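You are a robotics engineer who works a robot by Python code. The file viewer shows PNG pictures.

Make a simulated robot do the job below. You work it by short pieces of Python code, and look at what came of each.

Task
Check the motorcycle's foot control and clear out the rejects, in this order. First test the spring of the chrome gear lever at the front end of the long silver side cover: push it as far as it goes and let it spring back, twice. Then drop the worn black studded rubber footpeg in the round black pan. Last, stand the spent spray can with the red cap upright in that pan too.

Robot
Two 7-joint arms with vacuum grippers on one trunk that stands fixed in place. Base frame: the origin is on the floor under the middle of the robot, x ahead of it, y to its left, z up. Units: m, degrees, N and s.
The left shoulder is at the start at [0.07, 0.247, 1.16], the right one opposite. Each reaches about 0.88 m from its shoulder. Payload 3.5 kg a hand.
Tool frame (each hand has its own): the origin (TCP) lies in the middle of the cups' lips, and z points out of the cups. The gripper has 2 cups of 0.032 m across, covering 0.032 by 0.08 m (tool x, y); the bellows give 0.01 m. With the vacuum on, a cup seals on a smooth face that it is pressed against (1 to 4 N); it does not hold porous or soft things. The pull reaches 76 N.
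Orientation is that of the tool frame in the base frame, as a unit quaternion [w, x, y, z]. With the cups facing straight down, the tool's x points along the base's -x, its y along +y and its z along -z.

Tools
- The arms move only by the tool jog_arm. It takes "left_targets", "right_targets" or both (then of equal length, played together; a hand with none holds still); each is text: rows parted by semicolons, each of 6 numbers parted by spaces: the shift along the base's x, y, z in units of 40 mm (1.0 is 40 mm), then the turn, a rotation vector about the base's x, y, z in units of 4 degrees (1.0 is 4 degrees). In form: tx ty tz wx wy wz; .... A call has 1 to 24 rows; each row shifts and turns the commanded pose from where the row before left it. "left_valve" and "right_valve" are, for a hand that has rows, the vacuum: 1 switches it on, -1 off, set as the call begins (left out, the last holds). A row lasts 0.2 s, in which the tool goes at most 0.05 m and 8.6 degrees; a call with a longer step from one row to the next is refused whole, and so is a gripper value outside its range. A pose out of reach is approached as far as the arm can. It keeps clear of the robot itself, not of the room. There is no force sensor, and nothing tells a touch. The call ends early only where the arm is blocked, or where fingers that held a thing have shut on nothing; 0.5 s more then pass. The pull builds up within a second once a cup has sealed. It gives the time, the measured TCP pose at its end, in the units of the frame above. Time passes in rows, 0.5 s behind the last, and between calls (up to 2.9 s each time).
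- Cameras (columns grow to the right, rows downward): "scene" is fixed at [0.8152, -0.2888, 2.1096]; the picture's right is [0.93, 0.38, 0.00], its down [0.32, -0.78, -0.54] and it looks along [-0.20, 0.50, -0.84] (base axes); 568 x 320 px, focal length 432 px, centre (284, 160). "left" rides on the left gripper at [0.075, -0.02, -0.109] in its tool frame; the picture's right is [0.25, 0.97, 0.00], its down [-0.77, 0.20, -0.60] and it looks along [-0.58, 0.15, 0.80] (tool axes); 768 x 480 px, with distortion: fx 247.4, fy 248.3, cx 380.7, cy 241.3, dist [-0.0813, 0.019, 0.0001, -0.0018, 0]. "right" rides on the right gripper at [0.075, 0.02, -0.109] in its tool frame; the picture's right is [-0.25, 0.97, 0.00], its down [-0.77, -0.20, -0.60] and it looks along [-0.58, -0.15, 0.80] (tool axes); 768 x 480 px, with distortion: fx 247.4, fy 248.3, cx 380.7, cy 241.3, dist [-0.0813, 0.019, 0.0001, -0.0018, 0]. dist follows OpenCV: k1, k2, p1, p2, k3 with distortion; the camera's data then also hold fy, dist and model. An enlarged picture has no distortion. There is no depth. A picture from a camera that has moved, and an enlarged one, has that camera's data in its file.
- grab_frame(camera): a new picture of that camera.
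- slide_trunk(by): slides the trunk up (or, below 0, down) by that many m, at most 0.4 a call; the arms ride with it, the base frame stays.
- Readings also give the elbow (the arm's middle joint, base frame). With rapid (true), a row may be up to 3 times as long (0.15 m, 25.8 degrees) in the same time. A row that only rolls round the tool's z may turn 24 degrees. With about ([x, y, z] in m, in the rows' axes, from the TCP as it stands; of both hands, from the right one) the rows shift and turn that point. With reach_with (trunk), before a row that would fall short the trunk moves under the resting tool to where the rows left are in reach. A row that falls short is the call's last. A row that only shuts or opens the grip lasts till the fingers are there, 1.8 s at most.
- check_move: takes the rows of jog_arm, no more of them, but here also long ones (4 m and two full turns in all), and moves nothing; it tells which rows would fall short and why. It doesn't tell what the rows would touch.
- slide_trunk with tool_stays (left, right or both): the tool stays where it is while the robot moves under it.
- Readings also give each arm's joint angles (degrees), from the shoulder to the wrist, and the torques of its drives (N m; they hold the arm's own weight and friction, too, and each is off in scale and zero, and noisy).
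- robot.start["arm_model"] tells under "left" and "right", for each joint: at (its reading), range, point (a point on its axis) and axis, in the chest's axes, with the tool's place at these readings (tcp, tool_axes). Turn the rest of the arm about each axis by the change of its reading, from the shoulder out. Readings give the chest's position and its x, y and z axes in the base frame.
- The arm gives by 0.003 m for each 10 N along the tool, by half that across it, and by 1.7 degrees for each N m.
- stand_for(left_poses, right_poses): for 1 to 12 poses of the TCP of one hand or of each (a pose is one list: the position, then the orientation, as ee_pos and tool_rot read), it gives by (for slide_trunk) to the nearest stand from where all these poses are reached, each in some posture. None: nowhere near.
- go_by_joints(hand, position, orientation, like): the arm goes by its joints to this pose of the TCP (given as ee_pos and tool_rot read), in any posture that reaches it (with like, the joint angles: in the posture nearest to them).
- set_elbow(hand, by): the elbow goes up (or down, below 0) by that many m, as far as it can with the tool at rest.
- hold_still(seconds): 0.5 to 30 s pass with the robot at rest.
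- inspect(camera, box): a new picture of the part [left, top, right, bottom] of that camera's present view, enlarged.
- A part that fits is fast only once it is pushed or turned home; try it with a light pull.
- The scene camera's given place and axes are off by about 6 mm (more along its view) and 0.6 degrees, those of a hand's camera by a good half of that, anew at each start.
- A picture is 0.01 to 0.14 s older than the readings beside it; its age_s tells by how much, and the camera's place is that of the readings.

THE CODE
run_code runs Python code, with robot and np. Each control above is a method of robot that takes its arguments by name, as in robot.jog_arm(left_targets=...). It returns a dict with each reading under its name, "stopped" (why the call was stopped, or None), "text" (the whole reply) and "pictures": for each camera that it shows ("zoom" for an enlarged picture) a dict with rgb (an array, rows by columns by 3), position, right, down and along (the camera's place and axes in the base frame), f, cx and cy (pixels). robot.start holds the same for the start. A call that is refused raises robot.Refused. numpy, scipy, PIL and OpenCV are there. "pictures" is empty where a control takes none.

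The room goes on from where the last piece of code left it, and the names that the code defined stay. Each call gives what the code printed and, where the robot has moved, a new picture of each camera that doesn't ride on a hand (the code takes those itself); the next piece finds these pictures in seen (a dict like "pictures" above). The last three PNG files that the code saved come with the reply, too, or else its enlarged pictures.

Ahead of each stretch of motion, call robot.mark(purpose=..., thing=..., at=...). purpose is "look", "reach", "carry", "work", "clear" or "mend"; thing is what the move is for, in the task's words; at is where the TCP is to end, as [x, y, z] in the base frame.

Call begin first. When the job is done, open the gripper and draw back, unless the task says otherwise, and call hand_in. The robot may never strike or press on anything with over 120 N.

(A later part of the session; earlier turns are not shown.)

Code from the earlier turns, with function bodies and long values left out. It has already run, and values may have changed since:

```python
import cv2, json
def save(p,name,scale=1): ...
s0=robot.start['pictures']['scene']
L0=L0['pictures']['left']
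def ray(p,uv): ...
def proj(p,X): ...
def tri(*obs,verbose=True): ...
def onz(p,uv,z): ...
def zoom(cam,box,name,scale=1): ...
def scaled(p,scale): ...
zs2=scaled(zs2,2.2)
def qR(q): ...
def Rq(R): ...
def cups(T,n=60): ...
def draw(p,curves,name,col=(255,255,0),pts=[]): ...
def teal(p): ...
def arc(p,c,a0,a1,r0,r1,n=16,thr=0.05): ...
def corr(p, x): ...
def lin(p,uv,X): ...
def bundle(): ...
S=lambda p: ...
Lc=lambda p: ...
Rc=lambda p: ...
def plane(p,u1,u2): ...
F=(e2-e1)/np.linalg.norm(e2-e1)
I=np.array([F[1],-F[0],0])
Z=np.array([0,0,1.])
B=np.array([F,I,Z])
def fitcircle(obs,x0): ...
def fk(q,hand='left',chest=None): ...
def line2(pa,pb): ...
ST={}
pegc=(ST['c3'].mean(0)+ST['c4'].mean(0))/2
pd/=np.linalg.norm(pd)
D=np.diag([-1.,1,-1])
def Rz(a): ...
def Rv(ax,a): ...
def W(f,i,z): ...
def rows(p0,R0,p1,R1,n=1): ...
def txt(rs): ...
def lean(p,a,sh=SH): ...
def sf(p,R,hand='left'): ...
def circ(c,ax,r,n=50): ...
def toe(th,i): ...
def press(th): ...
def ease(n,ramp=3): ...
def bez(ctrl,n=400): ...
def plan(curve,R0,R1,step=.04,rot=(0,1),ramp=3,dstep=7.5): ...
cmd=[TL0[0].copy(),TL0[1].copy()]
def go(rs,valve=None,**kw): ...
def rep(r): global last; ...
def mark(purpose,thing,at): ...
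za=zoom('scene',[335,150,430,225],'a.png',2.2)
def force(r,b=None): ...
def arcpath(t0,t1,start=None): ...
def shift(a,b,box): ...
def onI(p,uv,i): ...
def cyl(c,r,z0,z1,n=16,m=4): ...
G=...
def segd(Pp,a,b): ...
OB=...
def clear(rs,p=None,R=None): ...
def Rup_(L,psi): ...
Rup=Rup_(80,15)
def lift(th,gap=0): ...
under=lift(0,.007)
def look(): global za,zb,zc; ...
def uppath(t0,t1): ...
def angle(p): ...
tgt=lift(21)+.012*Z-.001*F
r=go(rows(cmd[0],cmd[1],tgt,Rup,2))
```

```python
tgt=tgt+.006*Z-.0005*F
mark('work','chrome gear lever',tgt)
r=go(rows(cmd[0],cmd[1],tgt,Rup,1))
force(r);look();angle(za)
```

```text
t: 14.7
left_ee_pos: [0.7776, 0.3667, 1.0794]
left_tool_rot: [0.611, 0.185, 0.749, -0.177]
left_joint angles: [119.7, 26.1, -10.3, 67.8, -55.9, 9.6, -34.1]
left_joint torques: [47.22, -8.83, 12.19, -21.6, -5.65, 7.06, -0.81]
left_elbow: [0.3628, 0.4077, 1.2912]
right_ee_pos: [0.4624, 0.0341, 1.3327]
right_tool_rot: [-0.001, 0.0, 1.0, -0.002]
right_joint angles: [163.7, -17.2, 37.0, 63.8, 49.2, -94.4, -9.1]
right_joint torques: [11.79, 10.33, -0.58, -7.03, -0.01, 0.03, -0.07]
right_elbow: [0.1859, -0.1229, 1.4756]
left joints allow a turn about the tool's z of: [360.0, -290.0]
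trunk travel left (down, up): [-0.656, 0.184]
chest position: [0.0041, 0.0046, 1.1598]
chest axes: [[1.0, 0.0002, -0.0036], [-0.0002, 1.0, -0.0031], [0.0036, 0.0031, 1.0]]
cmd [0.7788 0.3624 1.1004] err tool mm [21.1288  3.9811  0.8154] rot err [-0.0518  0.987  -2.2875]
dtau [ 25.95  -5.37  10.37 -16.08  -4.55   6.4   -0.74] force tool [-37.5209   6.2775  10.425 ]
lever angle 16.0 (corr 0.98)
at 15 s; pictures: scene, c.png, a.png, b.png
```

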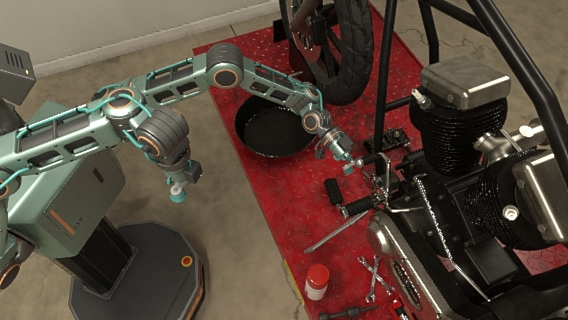

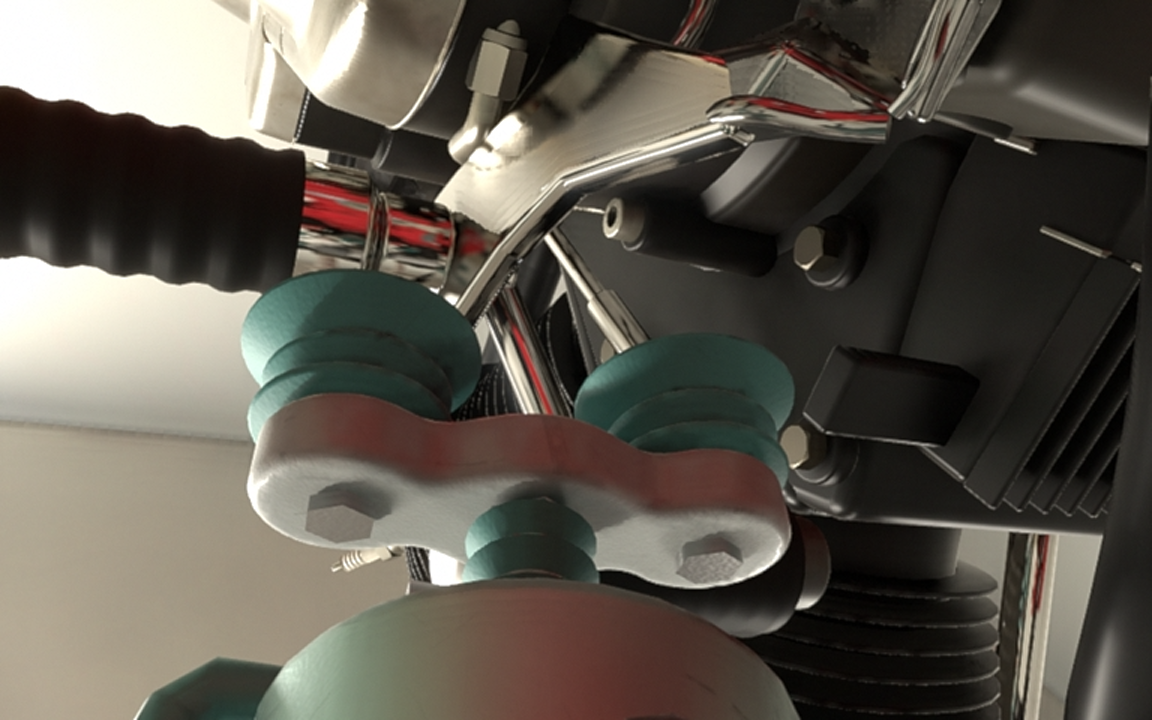

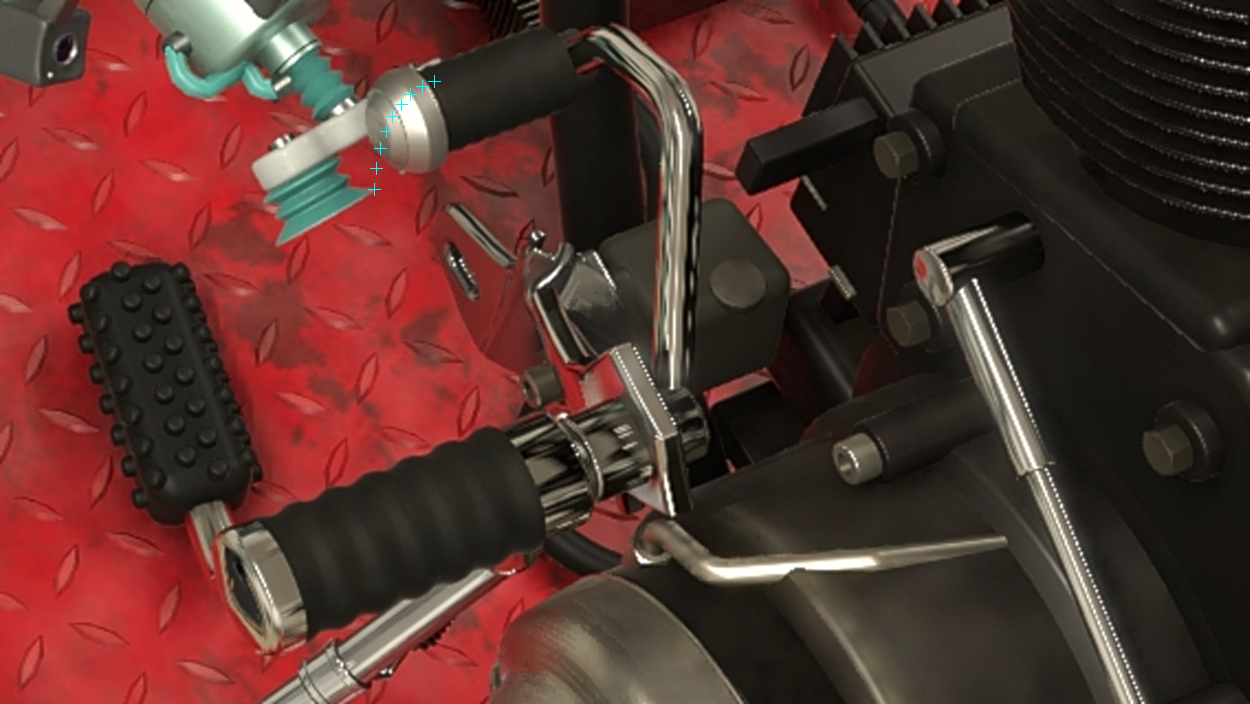

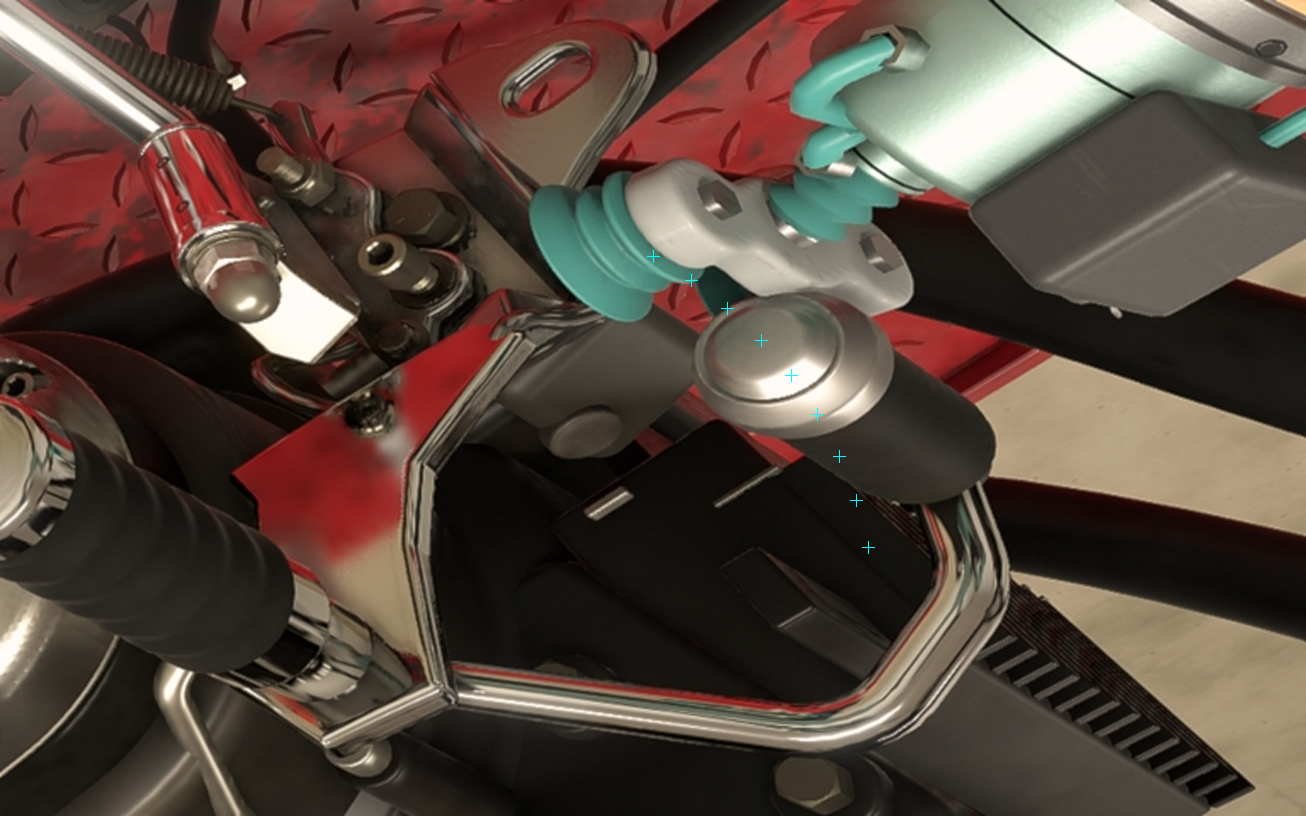

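```python
top=tgt-.002*Z
mark('clear','chrome gear lever',under)
r=go(plan(np.array([cmd[0],lift(10),under]),cmd[1],Rup,step=.03,ramp=1.5))
force(r);za=zoom('scene',[335,150,430,225],'d.png',2.2);t=angle(za)
if abs(t)<.6:
    mark('work','chrome gear lever',top)
    r=go(plan(np.vstack([uppath(0,21),top]),cmd[1],Rup,step=.016,ramp=2))
    force(r);za=zoom('scene',[335,150,430,225],'e.png',2.2);angle(za)
```

```text
t: 16.6
left_ee_pos: [0.7776, 0.363, 1.0346]
left_tool_rot: [0.621, 0.199, 0.739, -0.168]
left_joint angles: [111.9, 26.6, -8.5, 63.7, -58.3, 12.8, -38.0]
left_joint torques: [20.9, -3.81, 1.81, -5.86, -0.96, 0.5, -0.04]
left_elbow: [0.3766, 0.4132, 1.2513]
right_ee_pos: [0.458, 0.0315, 1.3334]
right_tool_rot: [0.0, -0.001, 1.0, -0.001]
right_joint angles: [163.6, -17.1, 37.1, 64.0, 49.4, -94.2, -9.0]
right_joint torques: [11.37, 11.24, -0.75, -6.71, -0.01, -0.01, -0.05]
right_elbow: [0.1897, -0.1248, 1.4752]
left joints allow a turn about the tool's z of: [360.0, -290.0]
trunk travel left (down, up): [-0.656, 0.184]
chest position: [-0.0, 0.0004, 1.16]
chest axes: [[1.0, 0.0001, -0.0002], [-0.0001, 1.0, -0.0003], [0.0002, 0.0003, 1.0]]
cmd [0.7767 0.364  1.0337] err tool mm [-1.1473 -0.4485  1.0625] rot err [ 0.1446 -0.1    -0.0413]
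dtau [-0.37 -0.35 -0.01 -0.34  0.14 -0.16  0.03] force tool [0.479  1.1537 2.2883]
lever angle -0.1 (corr 0.99)
t: 18.2
left_ee_pos: [0.779, 0.3665, 1.0796]
left_tool_rot: [0.611, 0.185, 0.75, -0.175]
left_joint angles: [119.7, 25.9, -10.3, 67.8, -55.9, 9.7, -34.2]
left_joint torques: [44.73, -7.47, 11.3, -20.38, -5.26, 6.73, -0.76]
left_elbow: [0.3618, 0.4095, 1.2905]
right_ee_pos: [0.4622, 0.0352, 1.3323]
right_tool_rot: [-0.001, 0.0, 1.0, -0.002]
right_joint angles: [163.7, -17.3, 36.9, 63.7, 49.2, -94.4, -9.0]
right_joint torques: [11.81, 10.53, -0.56, -7.05, 0.02, 0.04, -0.1]
right_elbow: [0.1869, -0.1221, 1.4747]
left joints allow a turn about the tool's z of: [360.0, -290.0]
trunk travel left (down, up): [-0.656, 0.184]
chest position: [0.0031, 0.0047, 1.159]
chest axes: [[1.0, 0.0005, -0.0034], [-0.0005, 1.0, -0.0029], [0.0034, 0.0029, 1.0]]
cmd [0.7788 0.3624 1.0984] err tool mm [18.7057  4.3677  1.7356] rot err [-0.2404  1.1033 -2.1671]
dtau [ 23.46  -4.01   9.48 -14.86  -4.16   6.07  -0.69] force tool [-34.1206   6.5945   8.9975]
lever angle 16.0 (corr 0.98)
at 18 s; pictures: scene, d.png, e.png
```

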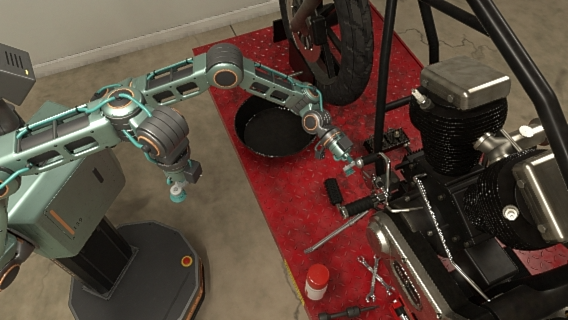

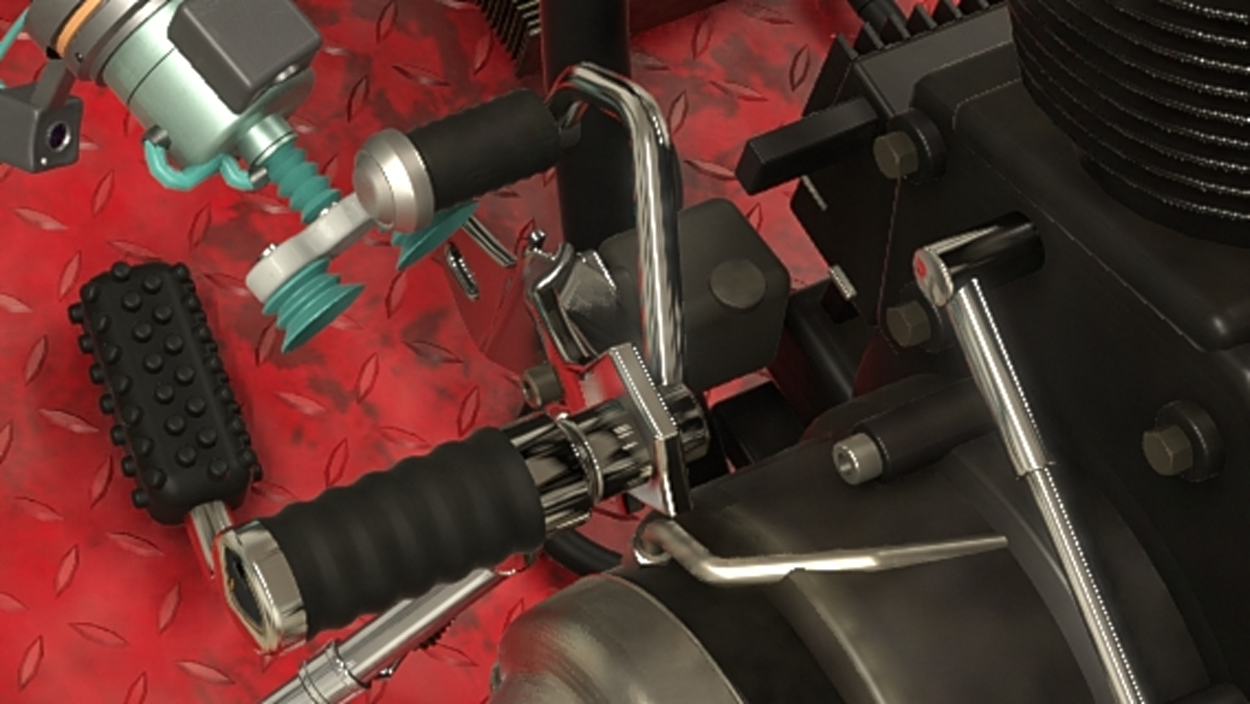

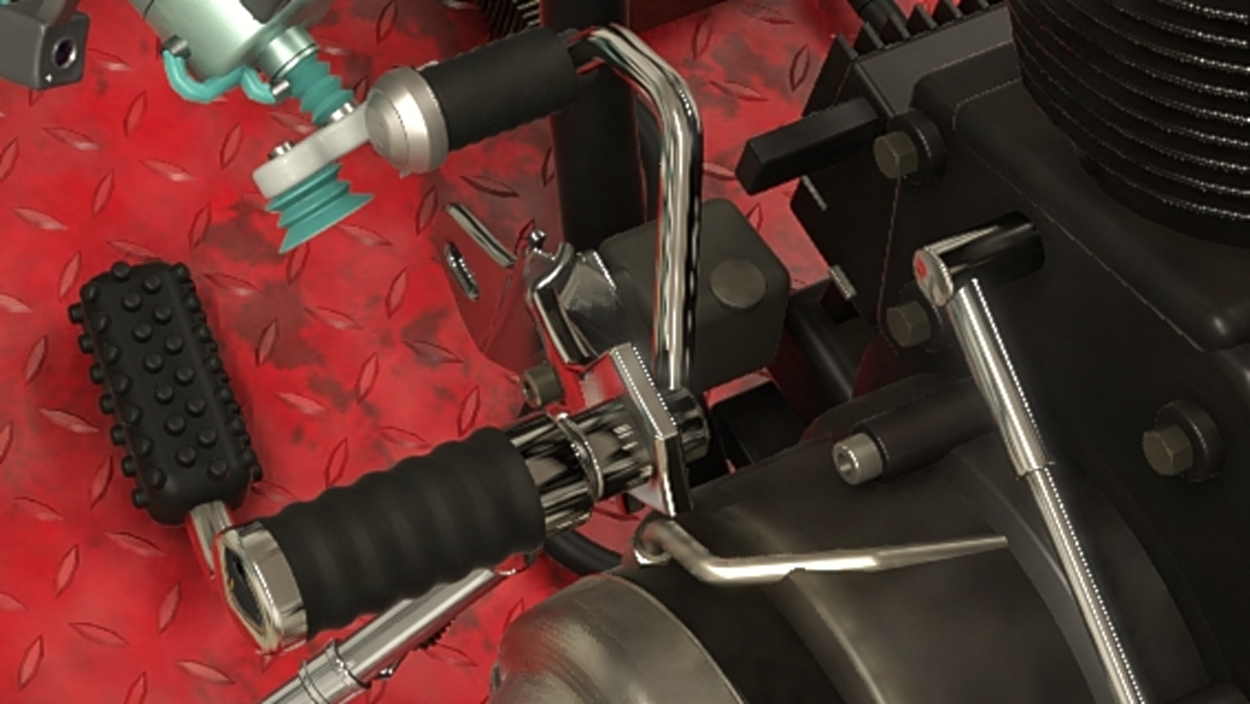

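```python
G=np.vstack([G,np.array([[x,y,z] for x in(.06,.08,.105) for y in(-.045,-.02,0.005) for z in(-.095,-.12,-.145)])])
yawp=np.degrees(np.arctan2(pd[1],pd[0]))-90;print(yawp)
Rpeg=lean(pegc,1.5)@Rz(yawp)@D
pre=pegc-.045*I+[0,0,.065+.14]
out=under+.035*F-.015*I-.005*Z
c1=np.vstack([np.array([cmd[0],lift(10)]),bez([lift(0),under-.004*Z,out])])
rs1=plan(c1,cmd[1],Rup,step=.03,ramp=1.5)
c2=bez([out,out+.05*F-.02*I-.015*Z,pre])
curve=np.vstack([c1,c2]);s=np.r_[0,np.cumsum(np.linalg.norm(np.diff(curve,axis=0),axis=1))]
f0=(s[len(c1)]-.02)/s[-1]
rs2=plan(c2,Rup,Rpeg,step=.03,ramp=2,dstep=8.3)
# flowing join: no slow-down between the two parts
def resample(curve,e):
    s=np.r_[0,np.cumsum(np.linalg.norm(np.diff(curve,axis=0),axis=1))]
    return np.array([np.interp(np.array(e)*s[-1],s,curve[:,k]) for k in range(3)]).T
ps=resample(c1,[0,.18,.43,.6,.74,.88,1]);rs1=[np.r_[d/.04,0,0,0] for d in np.diff(ps,axis=0)]
rs=rs1+rs2
o=clear(rs);print(len(rs),np.round(np.array(o['toe'])*1000),B@pre)
print(robot.check_move(left_targets=txt(rs))['text'])
clear(rows(pre,Rpeg,pre-[0,0,.14],Rpeg,5),pre,Rpeg)
p2=pre-[0,0,.14];clear(plan(bez([p2,pegc+[0,0,.04],pegc]),Rpeg,Rpeg),p2,Rpeg);
```

```text
36.25250959778559
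{'toe': -14, 'tube1': 14, 'tube2': 15, 'down': 41, 'footpeg': 69, 'br1': 23, 'br2': 14, 'acorn': 54, 'stand': 92}
20 [-13. -14. -14. -14.  -8.   1.   5.   9.  12.  16.  19.  23.  25.  26.
  30.  35.  40.  45.  50.  53.  56.  58.  59.  57.  56.  54.  53.  52.
  52.  53.  54.  57.  60.  64.  65.  67.  65.  58.  56.  53.] [-0.1665  0.782   0.961 ]
every row is in reach
{'toe': 47, 'tube1': 78, 'tube2': 83, 'down': 63, 'footpeg': 148, 'br1': 55, 'br2': 84, 'acorn': 118, 'stand': 125}
{'toe': 47, 'tube1': 73, 'tube2': 91, 'down': 49, 'footpeg': 153, 'br1': 35, 'br2': 69, 'acorn': 116, 'stand': 118}
at 18 s; pictures: scene
```

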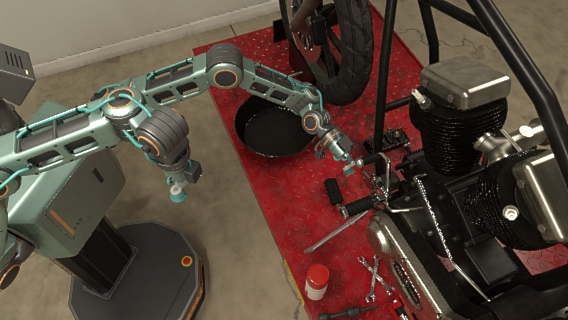

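```python
mark('clear','chrome gear lever',out)
r=go(rs1)
za=zoom('scene',[335,150,430,225],'d.png',2.2);angle(za)
mark('reach','worn black studded rubber footpeg',pre-[0,0,.14])
r=go(rs2)
if r['stopped'] is None:
    r=robot.slide_trunk(by=-.14);cmd[0]=cmd[0]-[0,0,.14];rep(r)
Lp=robot.grab_frame(camera='left')['pictures']['left'];save(Lp,'b.png',1.7)
Rp=robot.grab_frame(camera='right')['pictures']['right'];save(Rp,'c.png',1.7)
za=zoom('scene',[290,130,430,225],'a.png',2.2)
```

```text
t: 19.7
left_ee_pos: [0.7429, 0.3786, 1.03]
left_tool_rot: [0.622, 0.198, 0.739, -0.168]
left_joint angles: [115.4, 28.8, -12.0, 72.2, -62.5, 14.3, -44.1]
left_joint torques: [18.86, -4.09, 2.02, -5.43, -1.23, 0.44, -0.01]
left_elbow: [0.3619, 0.4225, 1.2681]
right_ee_pos: [0.4571, 0.0308, 1.3328]
right_tool_rot: [0.0, -0.001, 1.0, 0.0]
right_joint angles: [163.6, -17.2, 37.2, 63.9, 49.3, -94.2, -9.0]
right_joint torques: [11.61, 11.21, -0.55, -6.75, 0.03, 0.03, -0.1]
right_elbow: [0.1857, -0.1228, 1.476]
left joints allow a turn about the tool's z of: [150.0, -260.0]
trunk travel left (down, up): [-0.656, 0.184]
chest position: [0.0006, -0.0006, 1.1604]
chest axes: [[1.0, 0.0, 0.0], [0.0, 1.0, -0.0003], [0.0, 0.0003, 1.0]]
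cmd [0.7414 0.3782 1.0287] err tool mm [-1.5151  1.0965  0.8395] rot err [ 0.0506 -0.2038 -0.107 ]
lever angle -0.1 (corr 1.00)
t: 23.1
left_ee_pos: [0.6721, 0.4338, 0.9619]
left_tool_rot: [0.012, -0.311, 0.95, -0.001]
left_joint angles: [119.7, 13.5, -13.4, 61.2, -9.3, -56.0, 25.8]
left_joint torques: [21.71, -3.5, -0.84, -6.43, -0.03, 0.02, -0.11]
left_elbow: [0.3854, 0.336, 1.3046]
right_ee_pos: [0.4573, 0.0305, 1.3331]
right_tool_rot: [0.0, 0.0, 1.0, 0.0]
right_joint angles: [163.6, -17.2, 37.1, 63.9, 49.3, -94.2, -9.0]
right_joint torques: [11.34, 10.3, -0.7, -6.98, -0.04, -0.05, -0.07]
right_elbow: [0.1858, -0.121, 1.4749]
left joints allow a turn about the tool's z of: [260.0, -220.0]
trunk travel left (down, up): [-0.656, 0.184]
chest position: [0.0007, -0.0008, 1.1604]
chest axes: [[1.0, 0.0, -0.0001], [0.0, 1.0, -0.0001], [0.0001, 0.0001, 1.0]]
cmd [0.6712 0.4344 0.961 ] err tool mm [-0.3972 -1.0691 -0.8901] rot err [ 0.0975  0.1626 -0.003 ]
t: 25.4
left_ee_pos: [0.6733, 0.4337, 0.8241]
left_tool_rot: [0.013, -0.311, 0.95, -0.001]
left_joint angles: [119.5, 13.2, -14.8, 61.0, -11.9, -55.8, 27.6]
left_joint torques: [20.69, -2.73, -0.45, -6.69, 0.04, 0.06, -0.04]
left_elbow: [0.3875, 0.3371, 1.1623]
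right_ee_pos: [0.457, 0.0312, 1.1959]
right_tool_rot: [0.0, 0.0, 1.0, 0.0]
right_joint angles: [163.7, -17.3, 37.0, 63.8, 49.4, -94.4, -9.2]
right_joint torques: [10.9, 11.17, -0.37, -6.74, 0.07, 0.09, -0.08]
right_elbow: [0.188, -0.1241, 1.3331]
trunk travel left (down, up): [-0.516, 0.324]
chest position: [0.0006, 0.0002, 1.0201]
chest axes: [[1.0, 0.0, 0.0002], [0.0, 1.0, 0.0], [-0.0002, 0.0, 1.0]]
cmd [0.6712 0.4344 0.821 ] err tool mm [-1.3601 -1.8817 -3.0581] rot err [ 0.1332  0.0536 -0.003 ]
at 25 s; pictures: scene, b.png, c.png, a.png
```

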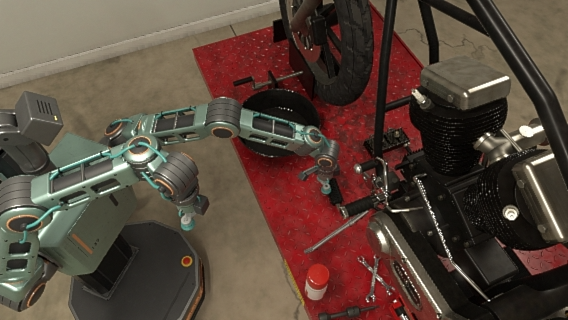

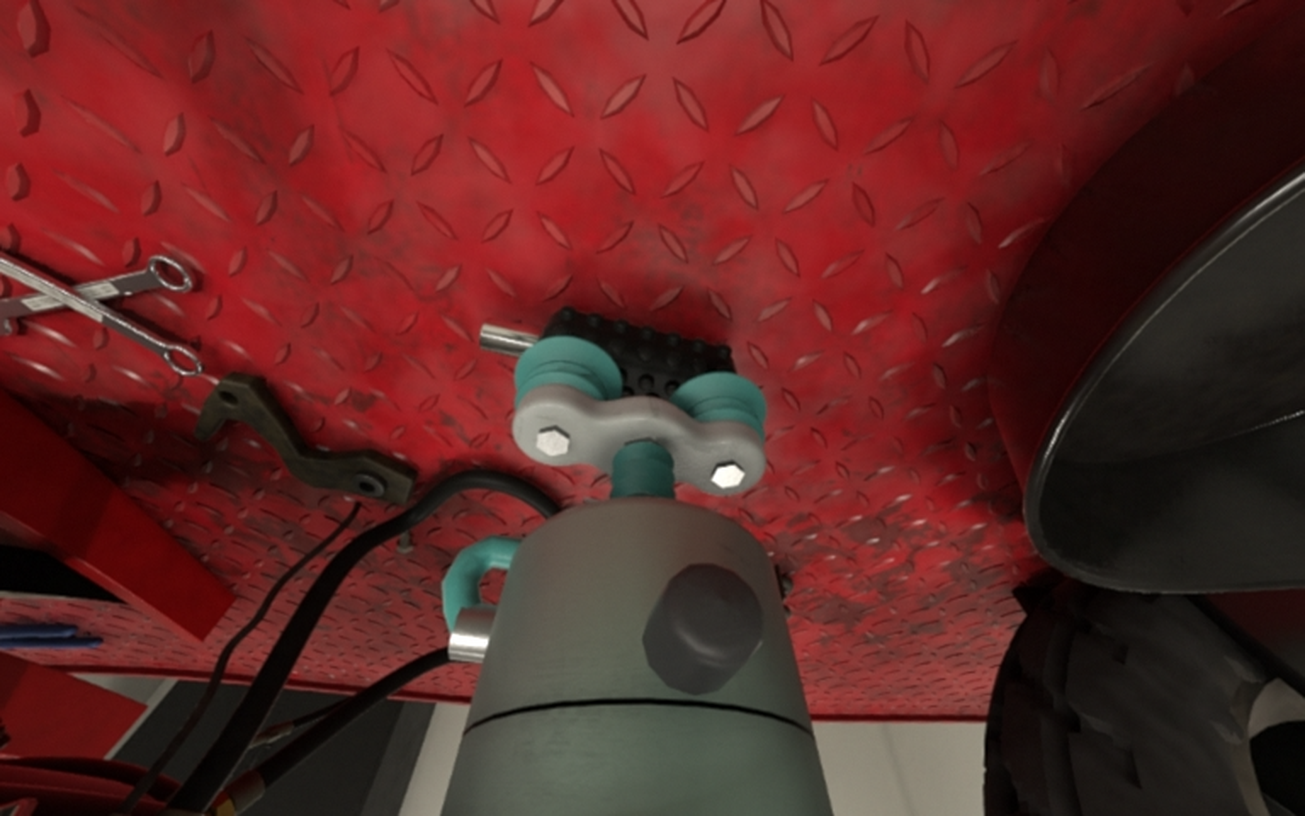

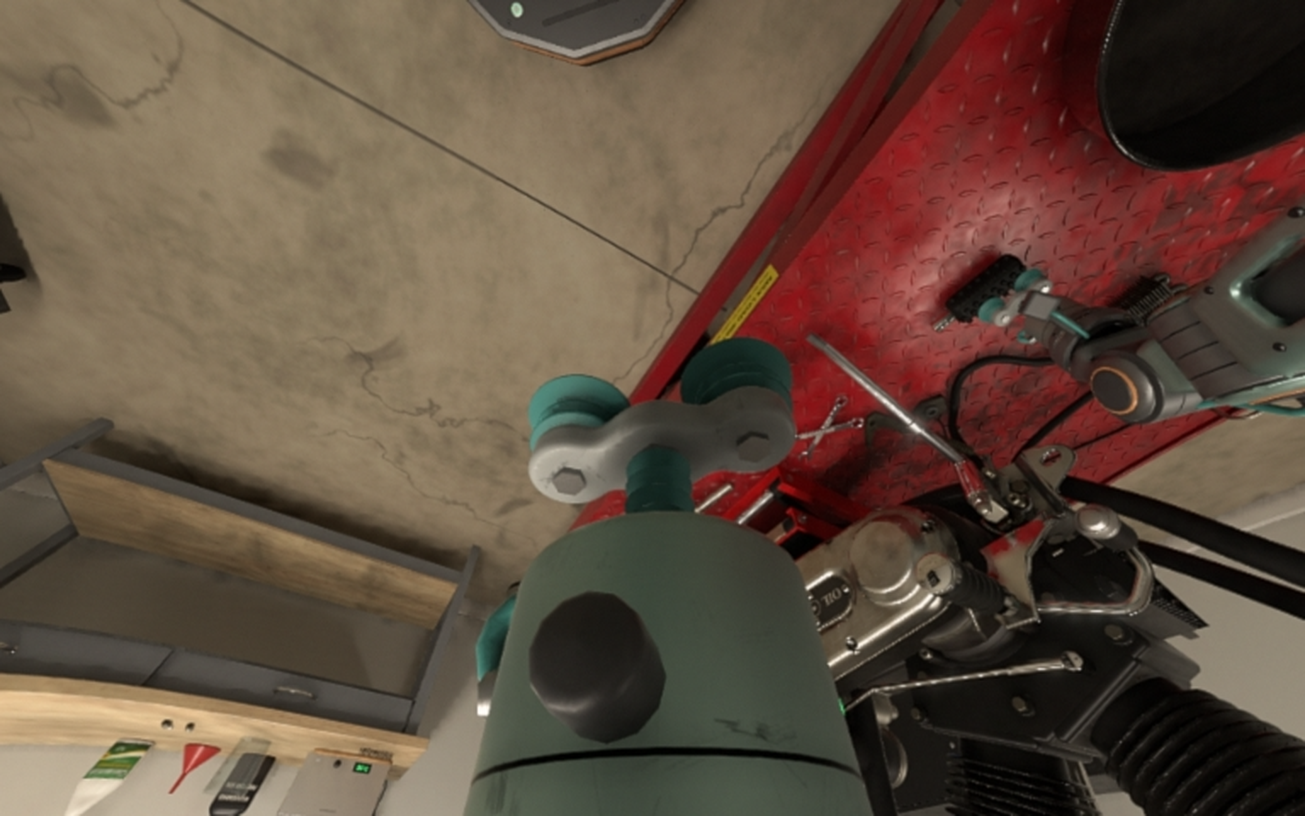

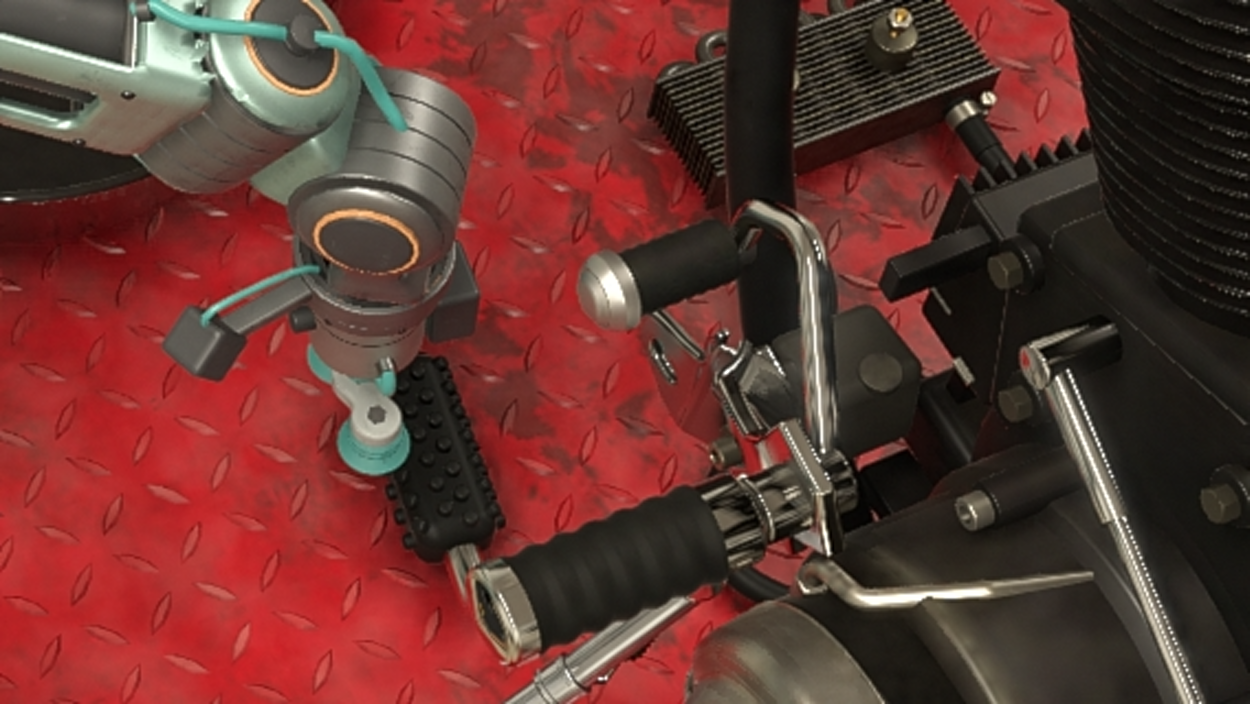

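```python
def bright(p,g=.55):
    p=dict(p);p['rgb']=(255*(p['rgb']/255.)**g).astype(np.uint8);return p
zc=zoom('left',[275,160,460,270],'c.png',1.7)
pts=np.vstack([ST[k] for k in ST])
draw(Lc(bright(zc)),[],'c.png',pts=pts)
zb=zoom('right',[535,135,635,205],'b.png',1.7)
draw(Rc(bright(zb)),cups((np.array(last['left_ee_pos']),qR(last['left_tool_rot']))),'b.png',pts=pts)
```

```text
at 25 s; pictures: c.png, b.png
```

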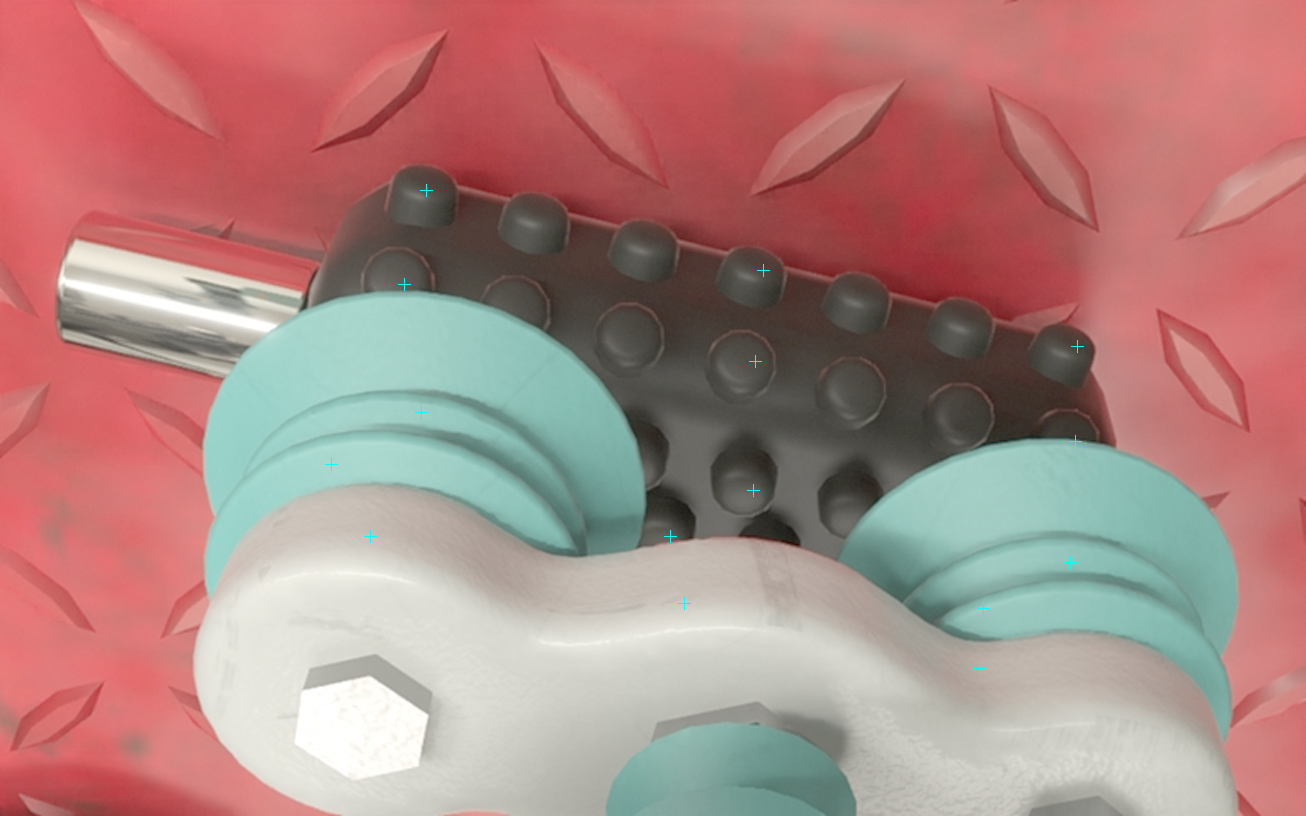

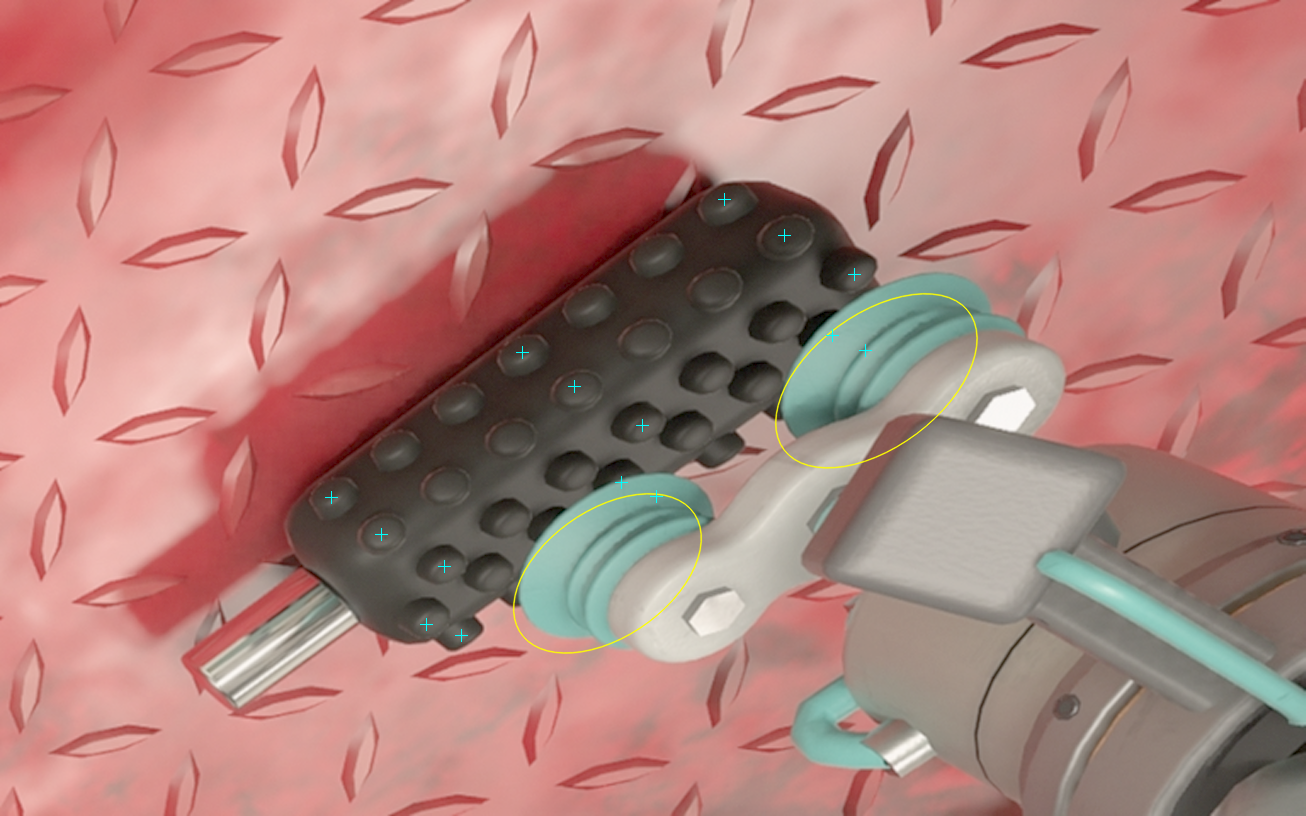

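```python
base=last
OFF=np.array([.0012,-.0002,.0012])
gp=pegc-.003*pd-OFF+[0,0,-.005]
rs=plan(bez([cmd[0],gp+[0,0,.05],gp+[0,0,.035],gp+[0,0,.012]]),cmd[1],Rpeg,step=.025,ramp=1.6)+rows(gp+[0,0,.012],Rpeg,gp,Rpeg,2)
print(robot.check_move(left_targets=txt(rs))['text'])
mark('reach','worn black studded rubber footpeg',gp)
r=go(rs,valve=1);force(r)
def lookpeg():
    global za,zb,zc
    zc=zoom('left',[240,140,500,320],'c.png',1.5);save(bright(zc),'c.png')
    zb=zoom('right',[535,130,655,210],'b.png',1.5);save(bright(zb),'b.png')
    za=zoom('scene',[280,140,400,220],'a.png',2)
lookpeg()
```

```text
every row is in reach
t: 27.1
left_ee_pos: [0.705, 0.4625, 0.7586]
left_tool_rot: [0.015, -0.311, 0.95, 0.003]
left_joint angles: [103.2, 17.7, -9.8, 39.1, -11.1, -61.6, 26.8]
left_joint torques: [-27.66, 1.58, 0.95, 18.58, -0.31, 0.12, -0.13]
left_elbow: [0.4071, 0.3594, 1.0712]
right_ee_pos: [0.4549, 0.0303, 1.1962]
right_tool_rot: [0.0, -0.001, 1.0, 0.001]
right_joint angles: [163.6, -17.1, 37.3, 64.0, 49.6, -94.0, -9.2]
right_joint torques: [10.86, 11.24, -0.41, -6.63, 0.04, 0.08, -0.08]
right_elbow: [0.1896, -0.1254, 1.3381]
left joints allow a turn about the tool's z of: [230.0, -190.0]
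trunk travel left (down, up): [-0.516, 0.324]
chest position: [-0.0016, -0.0014, 1.0198]
chest axes: [[1.0, 0.0002, 0.0022], [-0.0002, 1.0, 0.0013], [-0.0022, -0.0013, 1.0]]
cmd [0.7036 0.464  0.7497] err tool mm [-0.5141 -2.0701 -8.8336] rot err [-0.2312 -0.3068  0.003 ]
dtau [-48.35   4.31   1.4   25.27  -0.35   0.06  -0.09] force tool [ 5.8395  2.2189 76.0945]
at 27 s; pictures: scene, c.png, b.png, a.png
```

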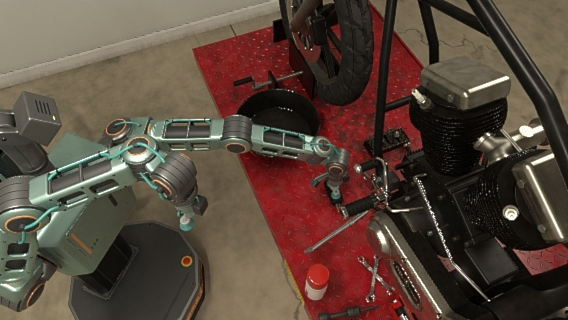

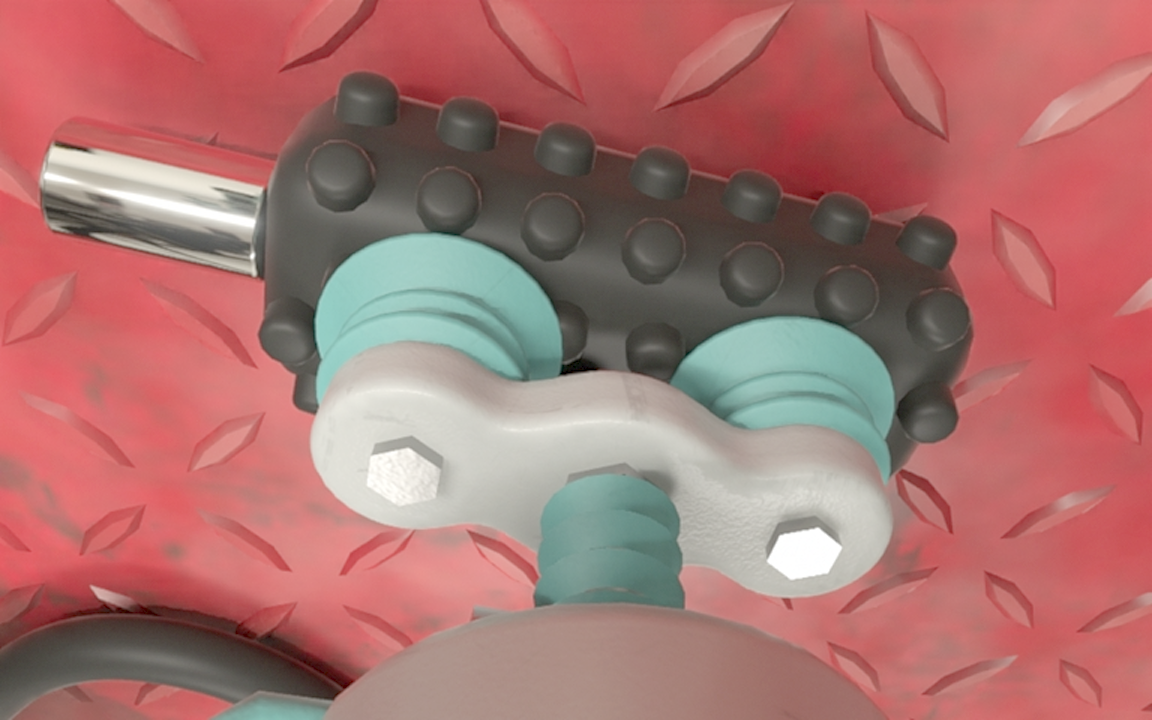

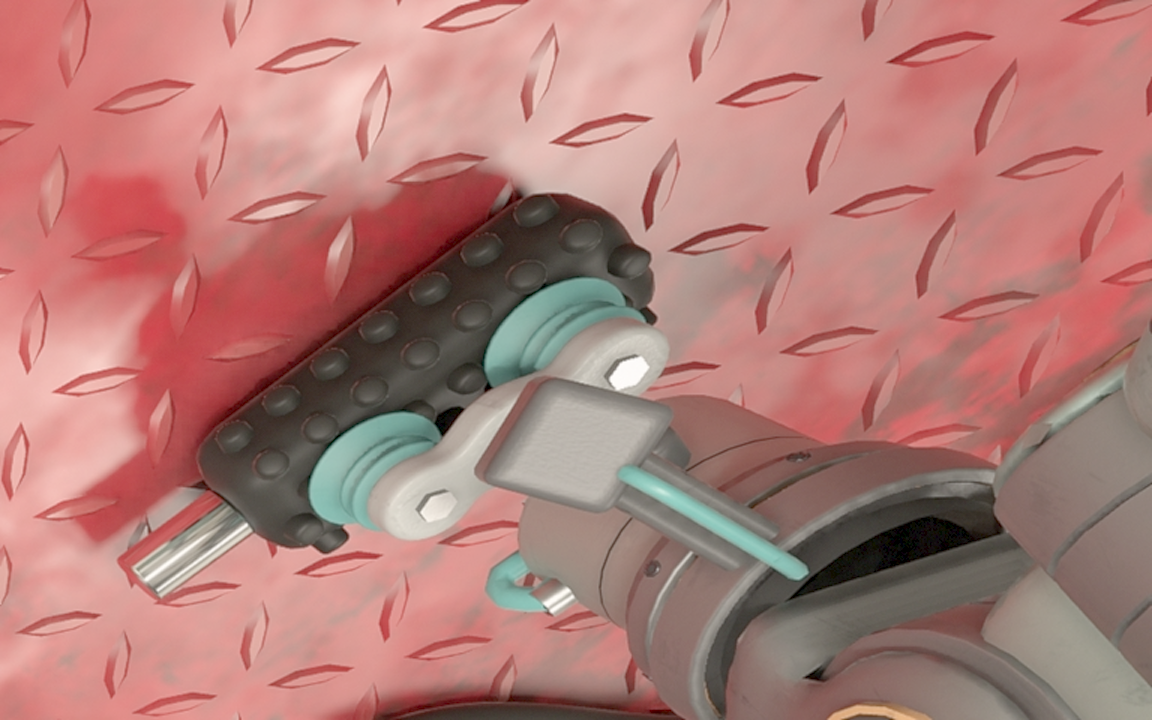

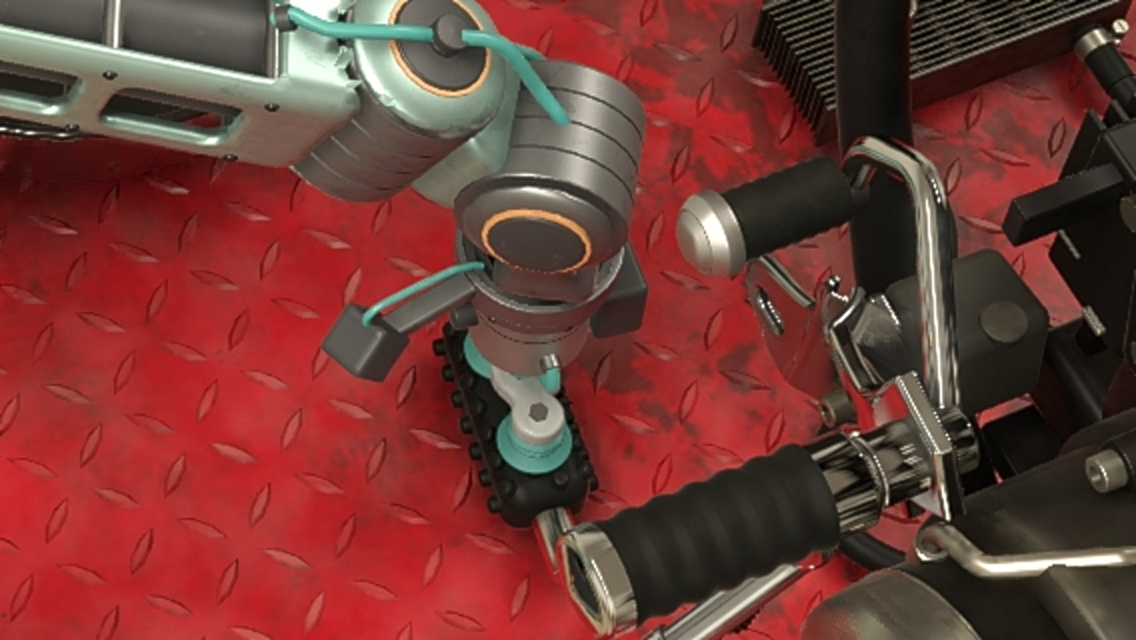

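```python
X,d=line2(plane(S(s0),(745/2.5,65/2.5),(785/2.5,5/2.5)),plane(Lc(L0),(861/1.5,320/1.5),(842/1.5,600/1.5)))
fa,fb=[X+d*(z-X[2])/d[2] for z in(1.03,1.5)];print('fork',B@fa,B@fb)
cal=tri((S(s0),(797/2.5,75/2.5)),(Lc(L0),(783/1.5,412/1.5)));print('caliper',B@cal)
OB['fork']=(fa,fb,.025);OB['caliper']=(cal-.04*Z,cal+.04*Z,.04)
PAN=np.array([.4134,.640,.725]);pn=np.array([pd[1],-pd[0],0]);pdh=np.array([pd[0],pd[1],0])
drop=PAN+.047*pn+.011*pdh+[0,0,.037+.006]
up=gp+[-.012,.006,.06]
mark('carry','worn black studded rubber footpeg',drop)
r=go(plan(bez([cmd[0],gp+[0,0,.03],up]),cmd[1],Rpeg,step=.025,ramp=2));force(r)
lookpeg()
```

```text
fork [0.3722 0.9126 1.03  ] [0.0795 0.9101 1.5   ]
[0.4917 0.8269 1.1164] res mm [np.float64(2.7), np.float64(2.7)]
caliper [0.238  0.9321 1.1164]
t: 28.3
left_ee_pos: [0.6925, 0.4693, 0.8109]
left_tool_rot: [0.009, -0.31, 0.951, -0.002]
left_joint angles: [112.0, 17.7, -12.4, 46.8, -11.7, -62.7, 25.8]
left_joint torques: [-19.44, 0.97, 1.31, 16.72, -0.63, -1.36, -0.09]
left_elbow: [0.3965, 0.3612, 1.1183]
right_ee_pos: [0.4576, 0.0312, 1.1931]
right_tool_rot: [0.0, -0.001, 1.0, 0.0]
right_joint angles: [163.6, -17.2, 37.1, 63.9, 49.4, -94.2, -9.1]
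right_joint torques: [11.35, 10.69, -0.52, -6.71, 0.02, 0.07, -0.07]
right_elbow: [0.1884, -0.1227, 1.3348]
left joints allow a turn about the tool's z of: [240.0, -210.0]
trunk travel left (down, up): [-0.516, 0.324]
chest position: [0.0011, 0.0001, 1.0205]
chest axes: [[1.0, 0.0, -0.0004], [0.0, 1.0, -0.0002], [0.0004, 0.0002, 1.0]]
cmd [0.6916 0.47   0.8097] err tool mm [-0.3362 -1.1071 -1.137 ] rot err [0.101  0.5262 0.1401]
dtau [-40.13   3.7    1.76  23.41  -0.67  -1.42  -0.05] force tool [13.7286  1.4644 62.0628]
at 28 s; pictures: scene, c.png, b.png, a.png
```

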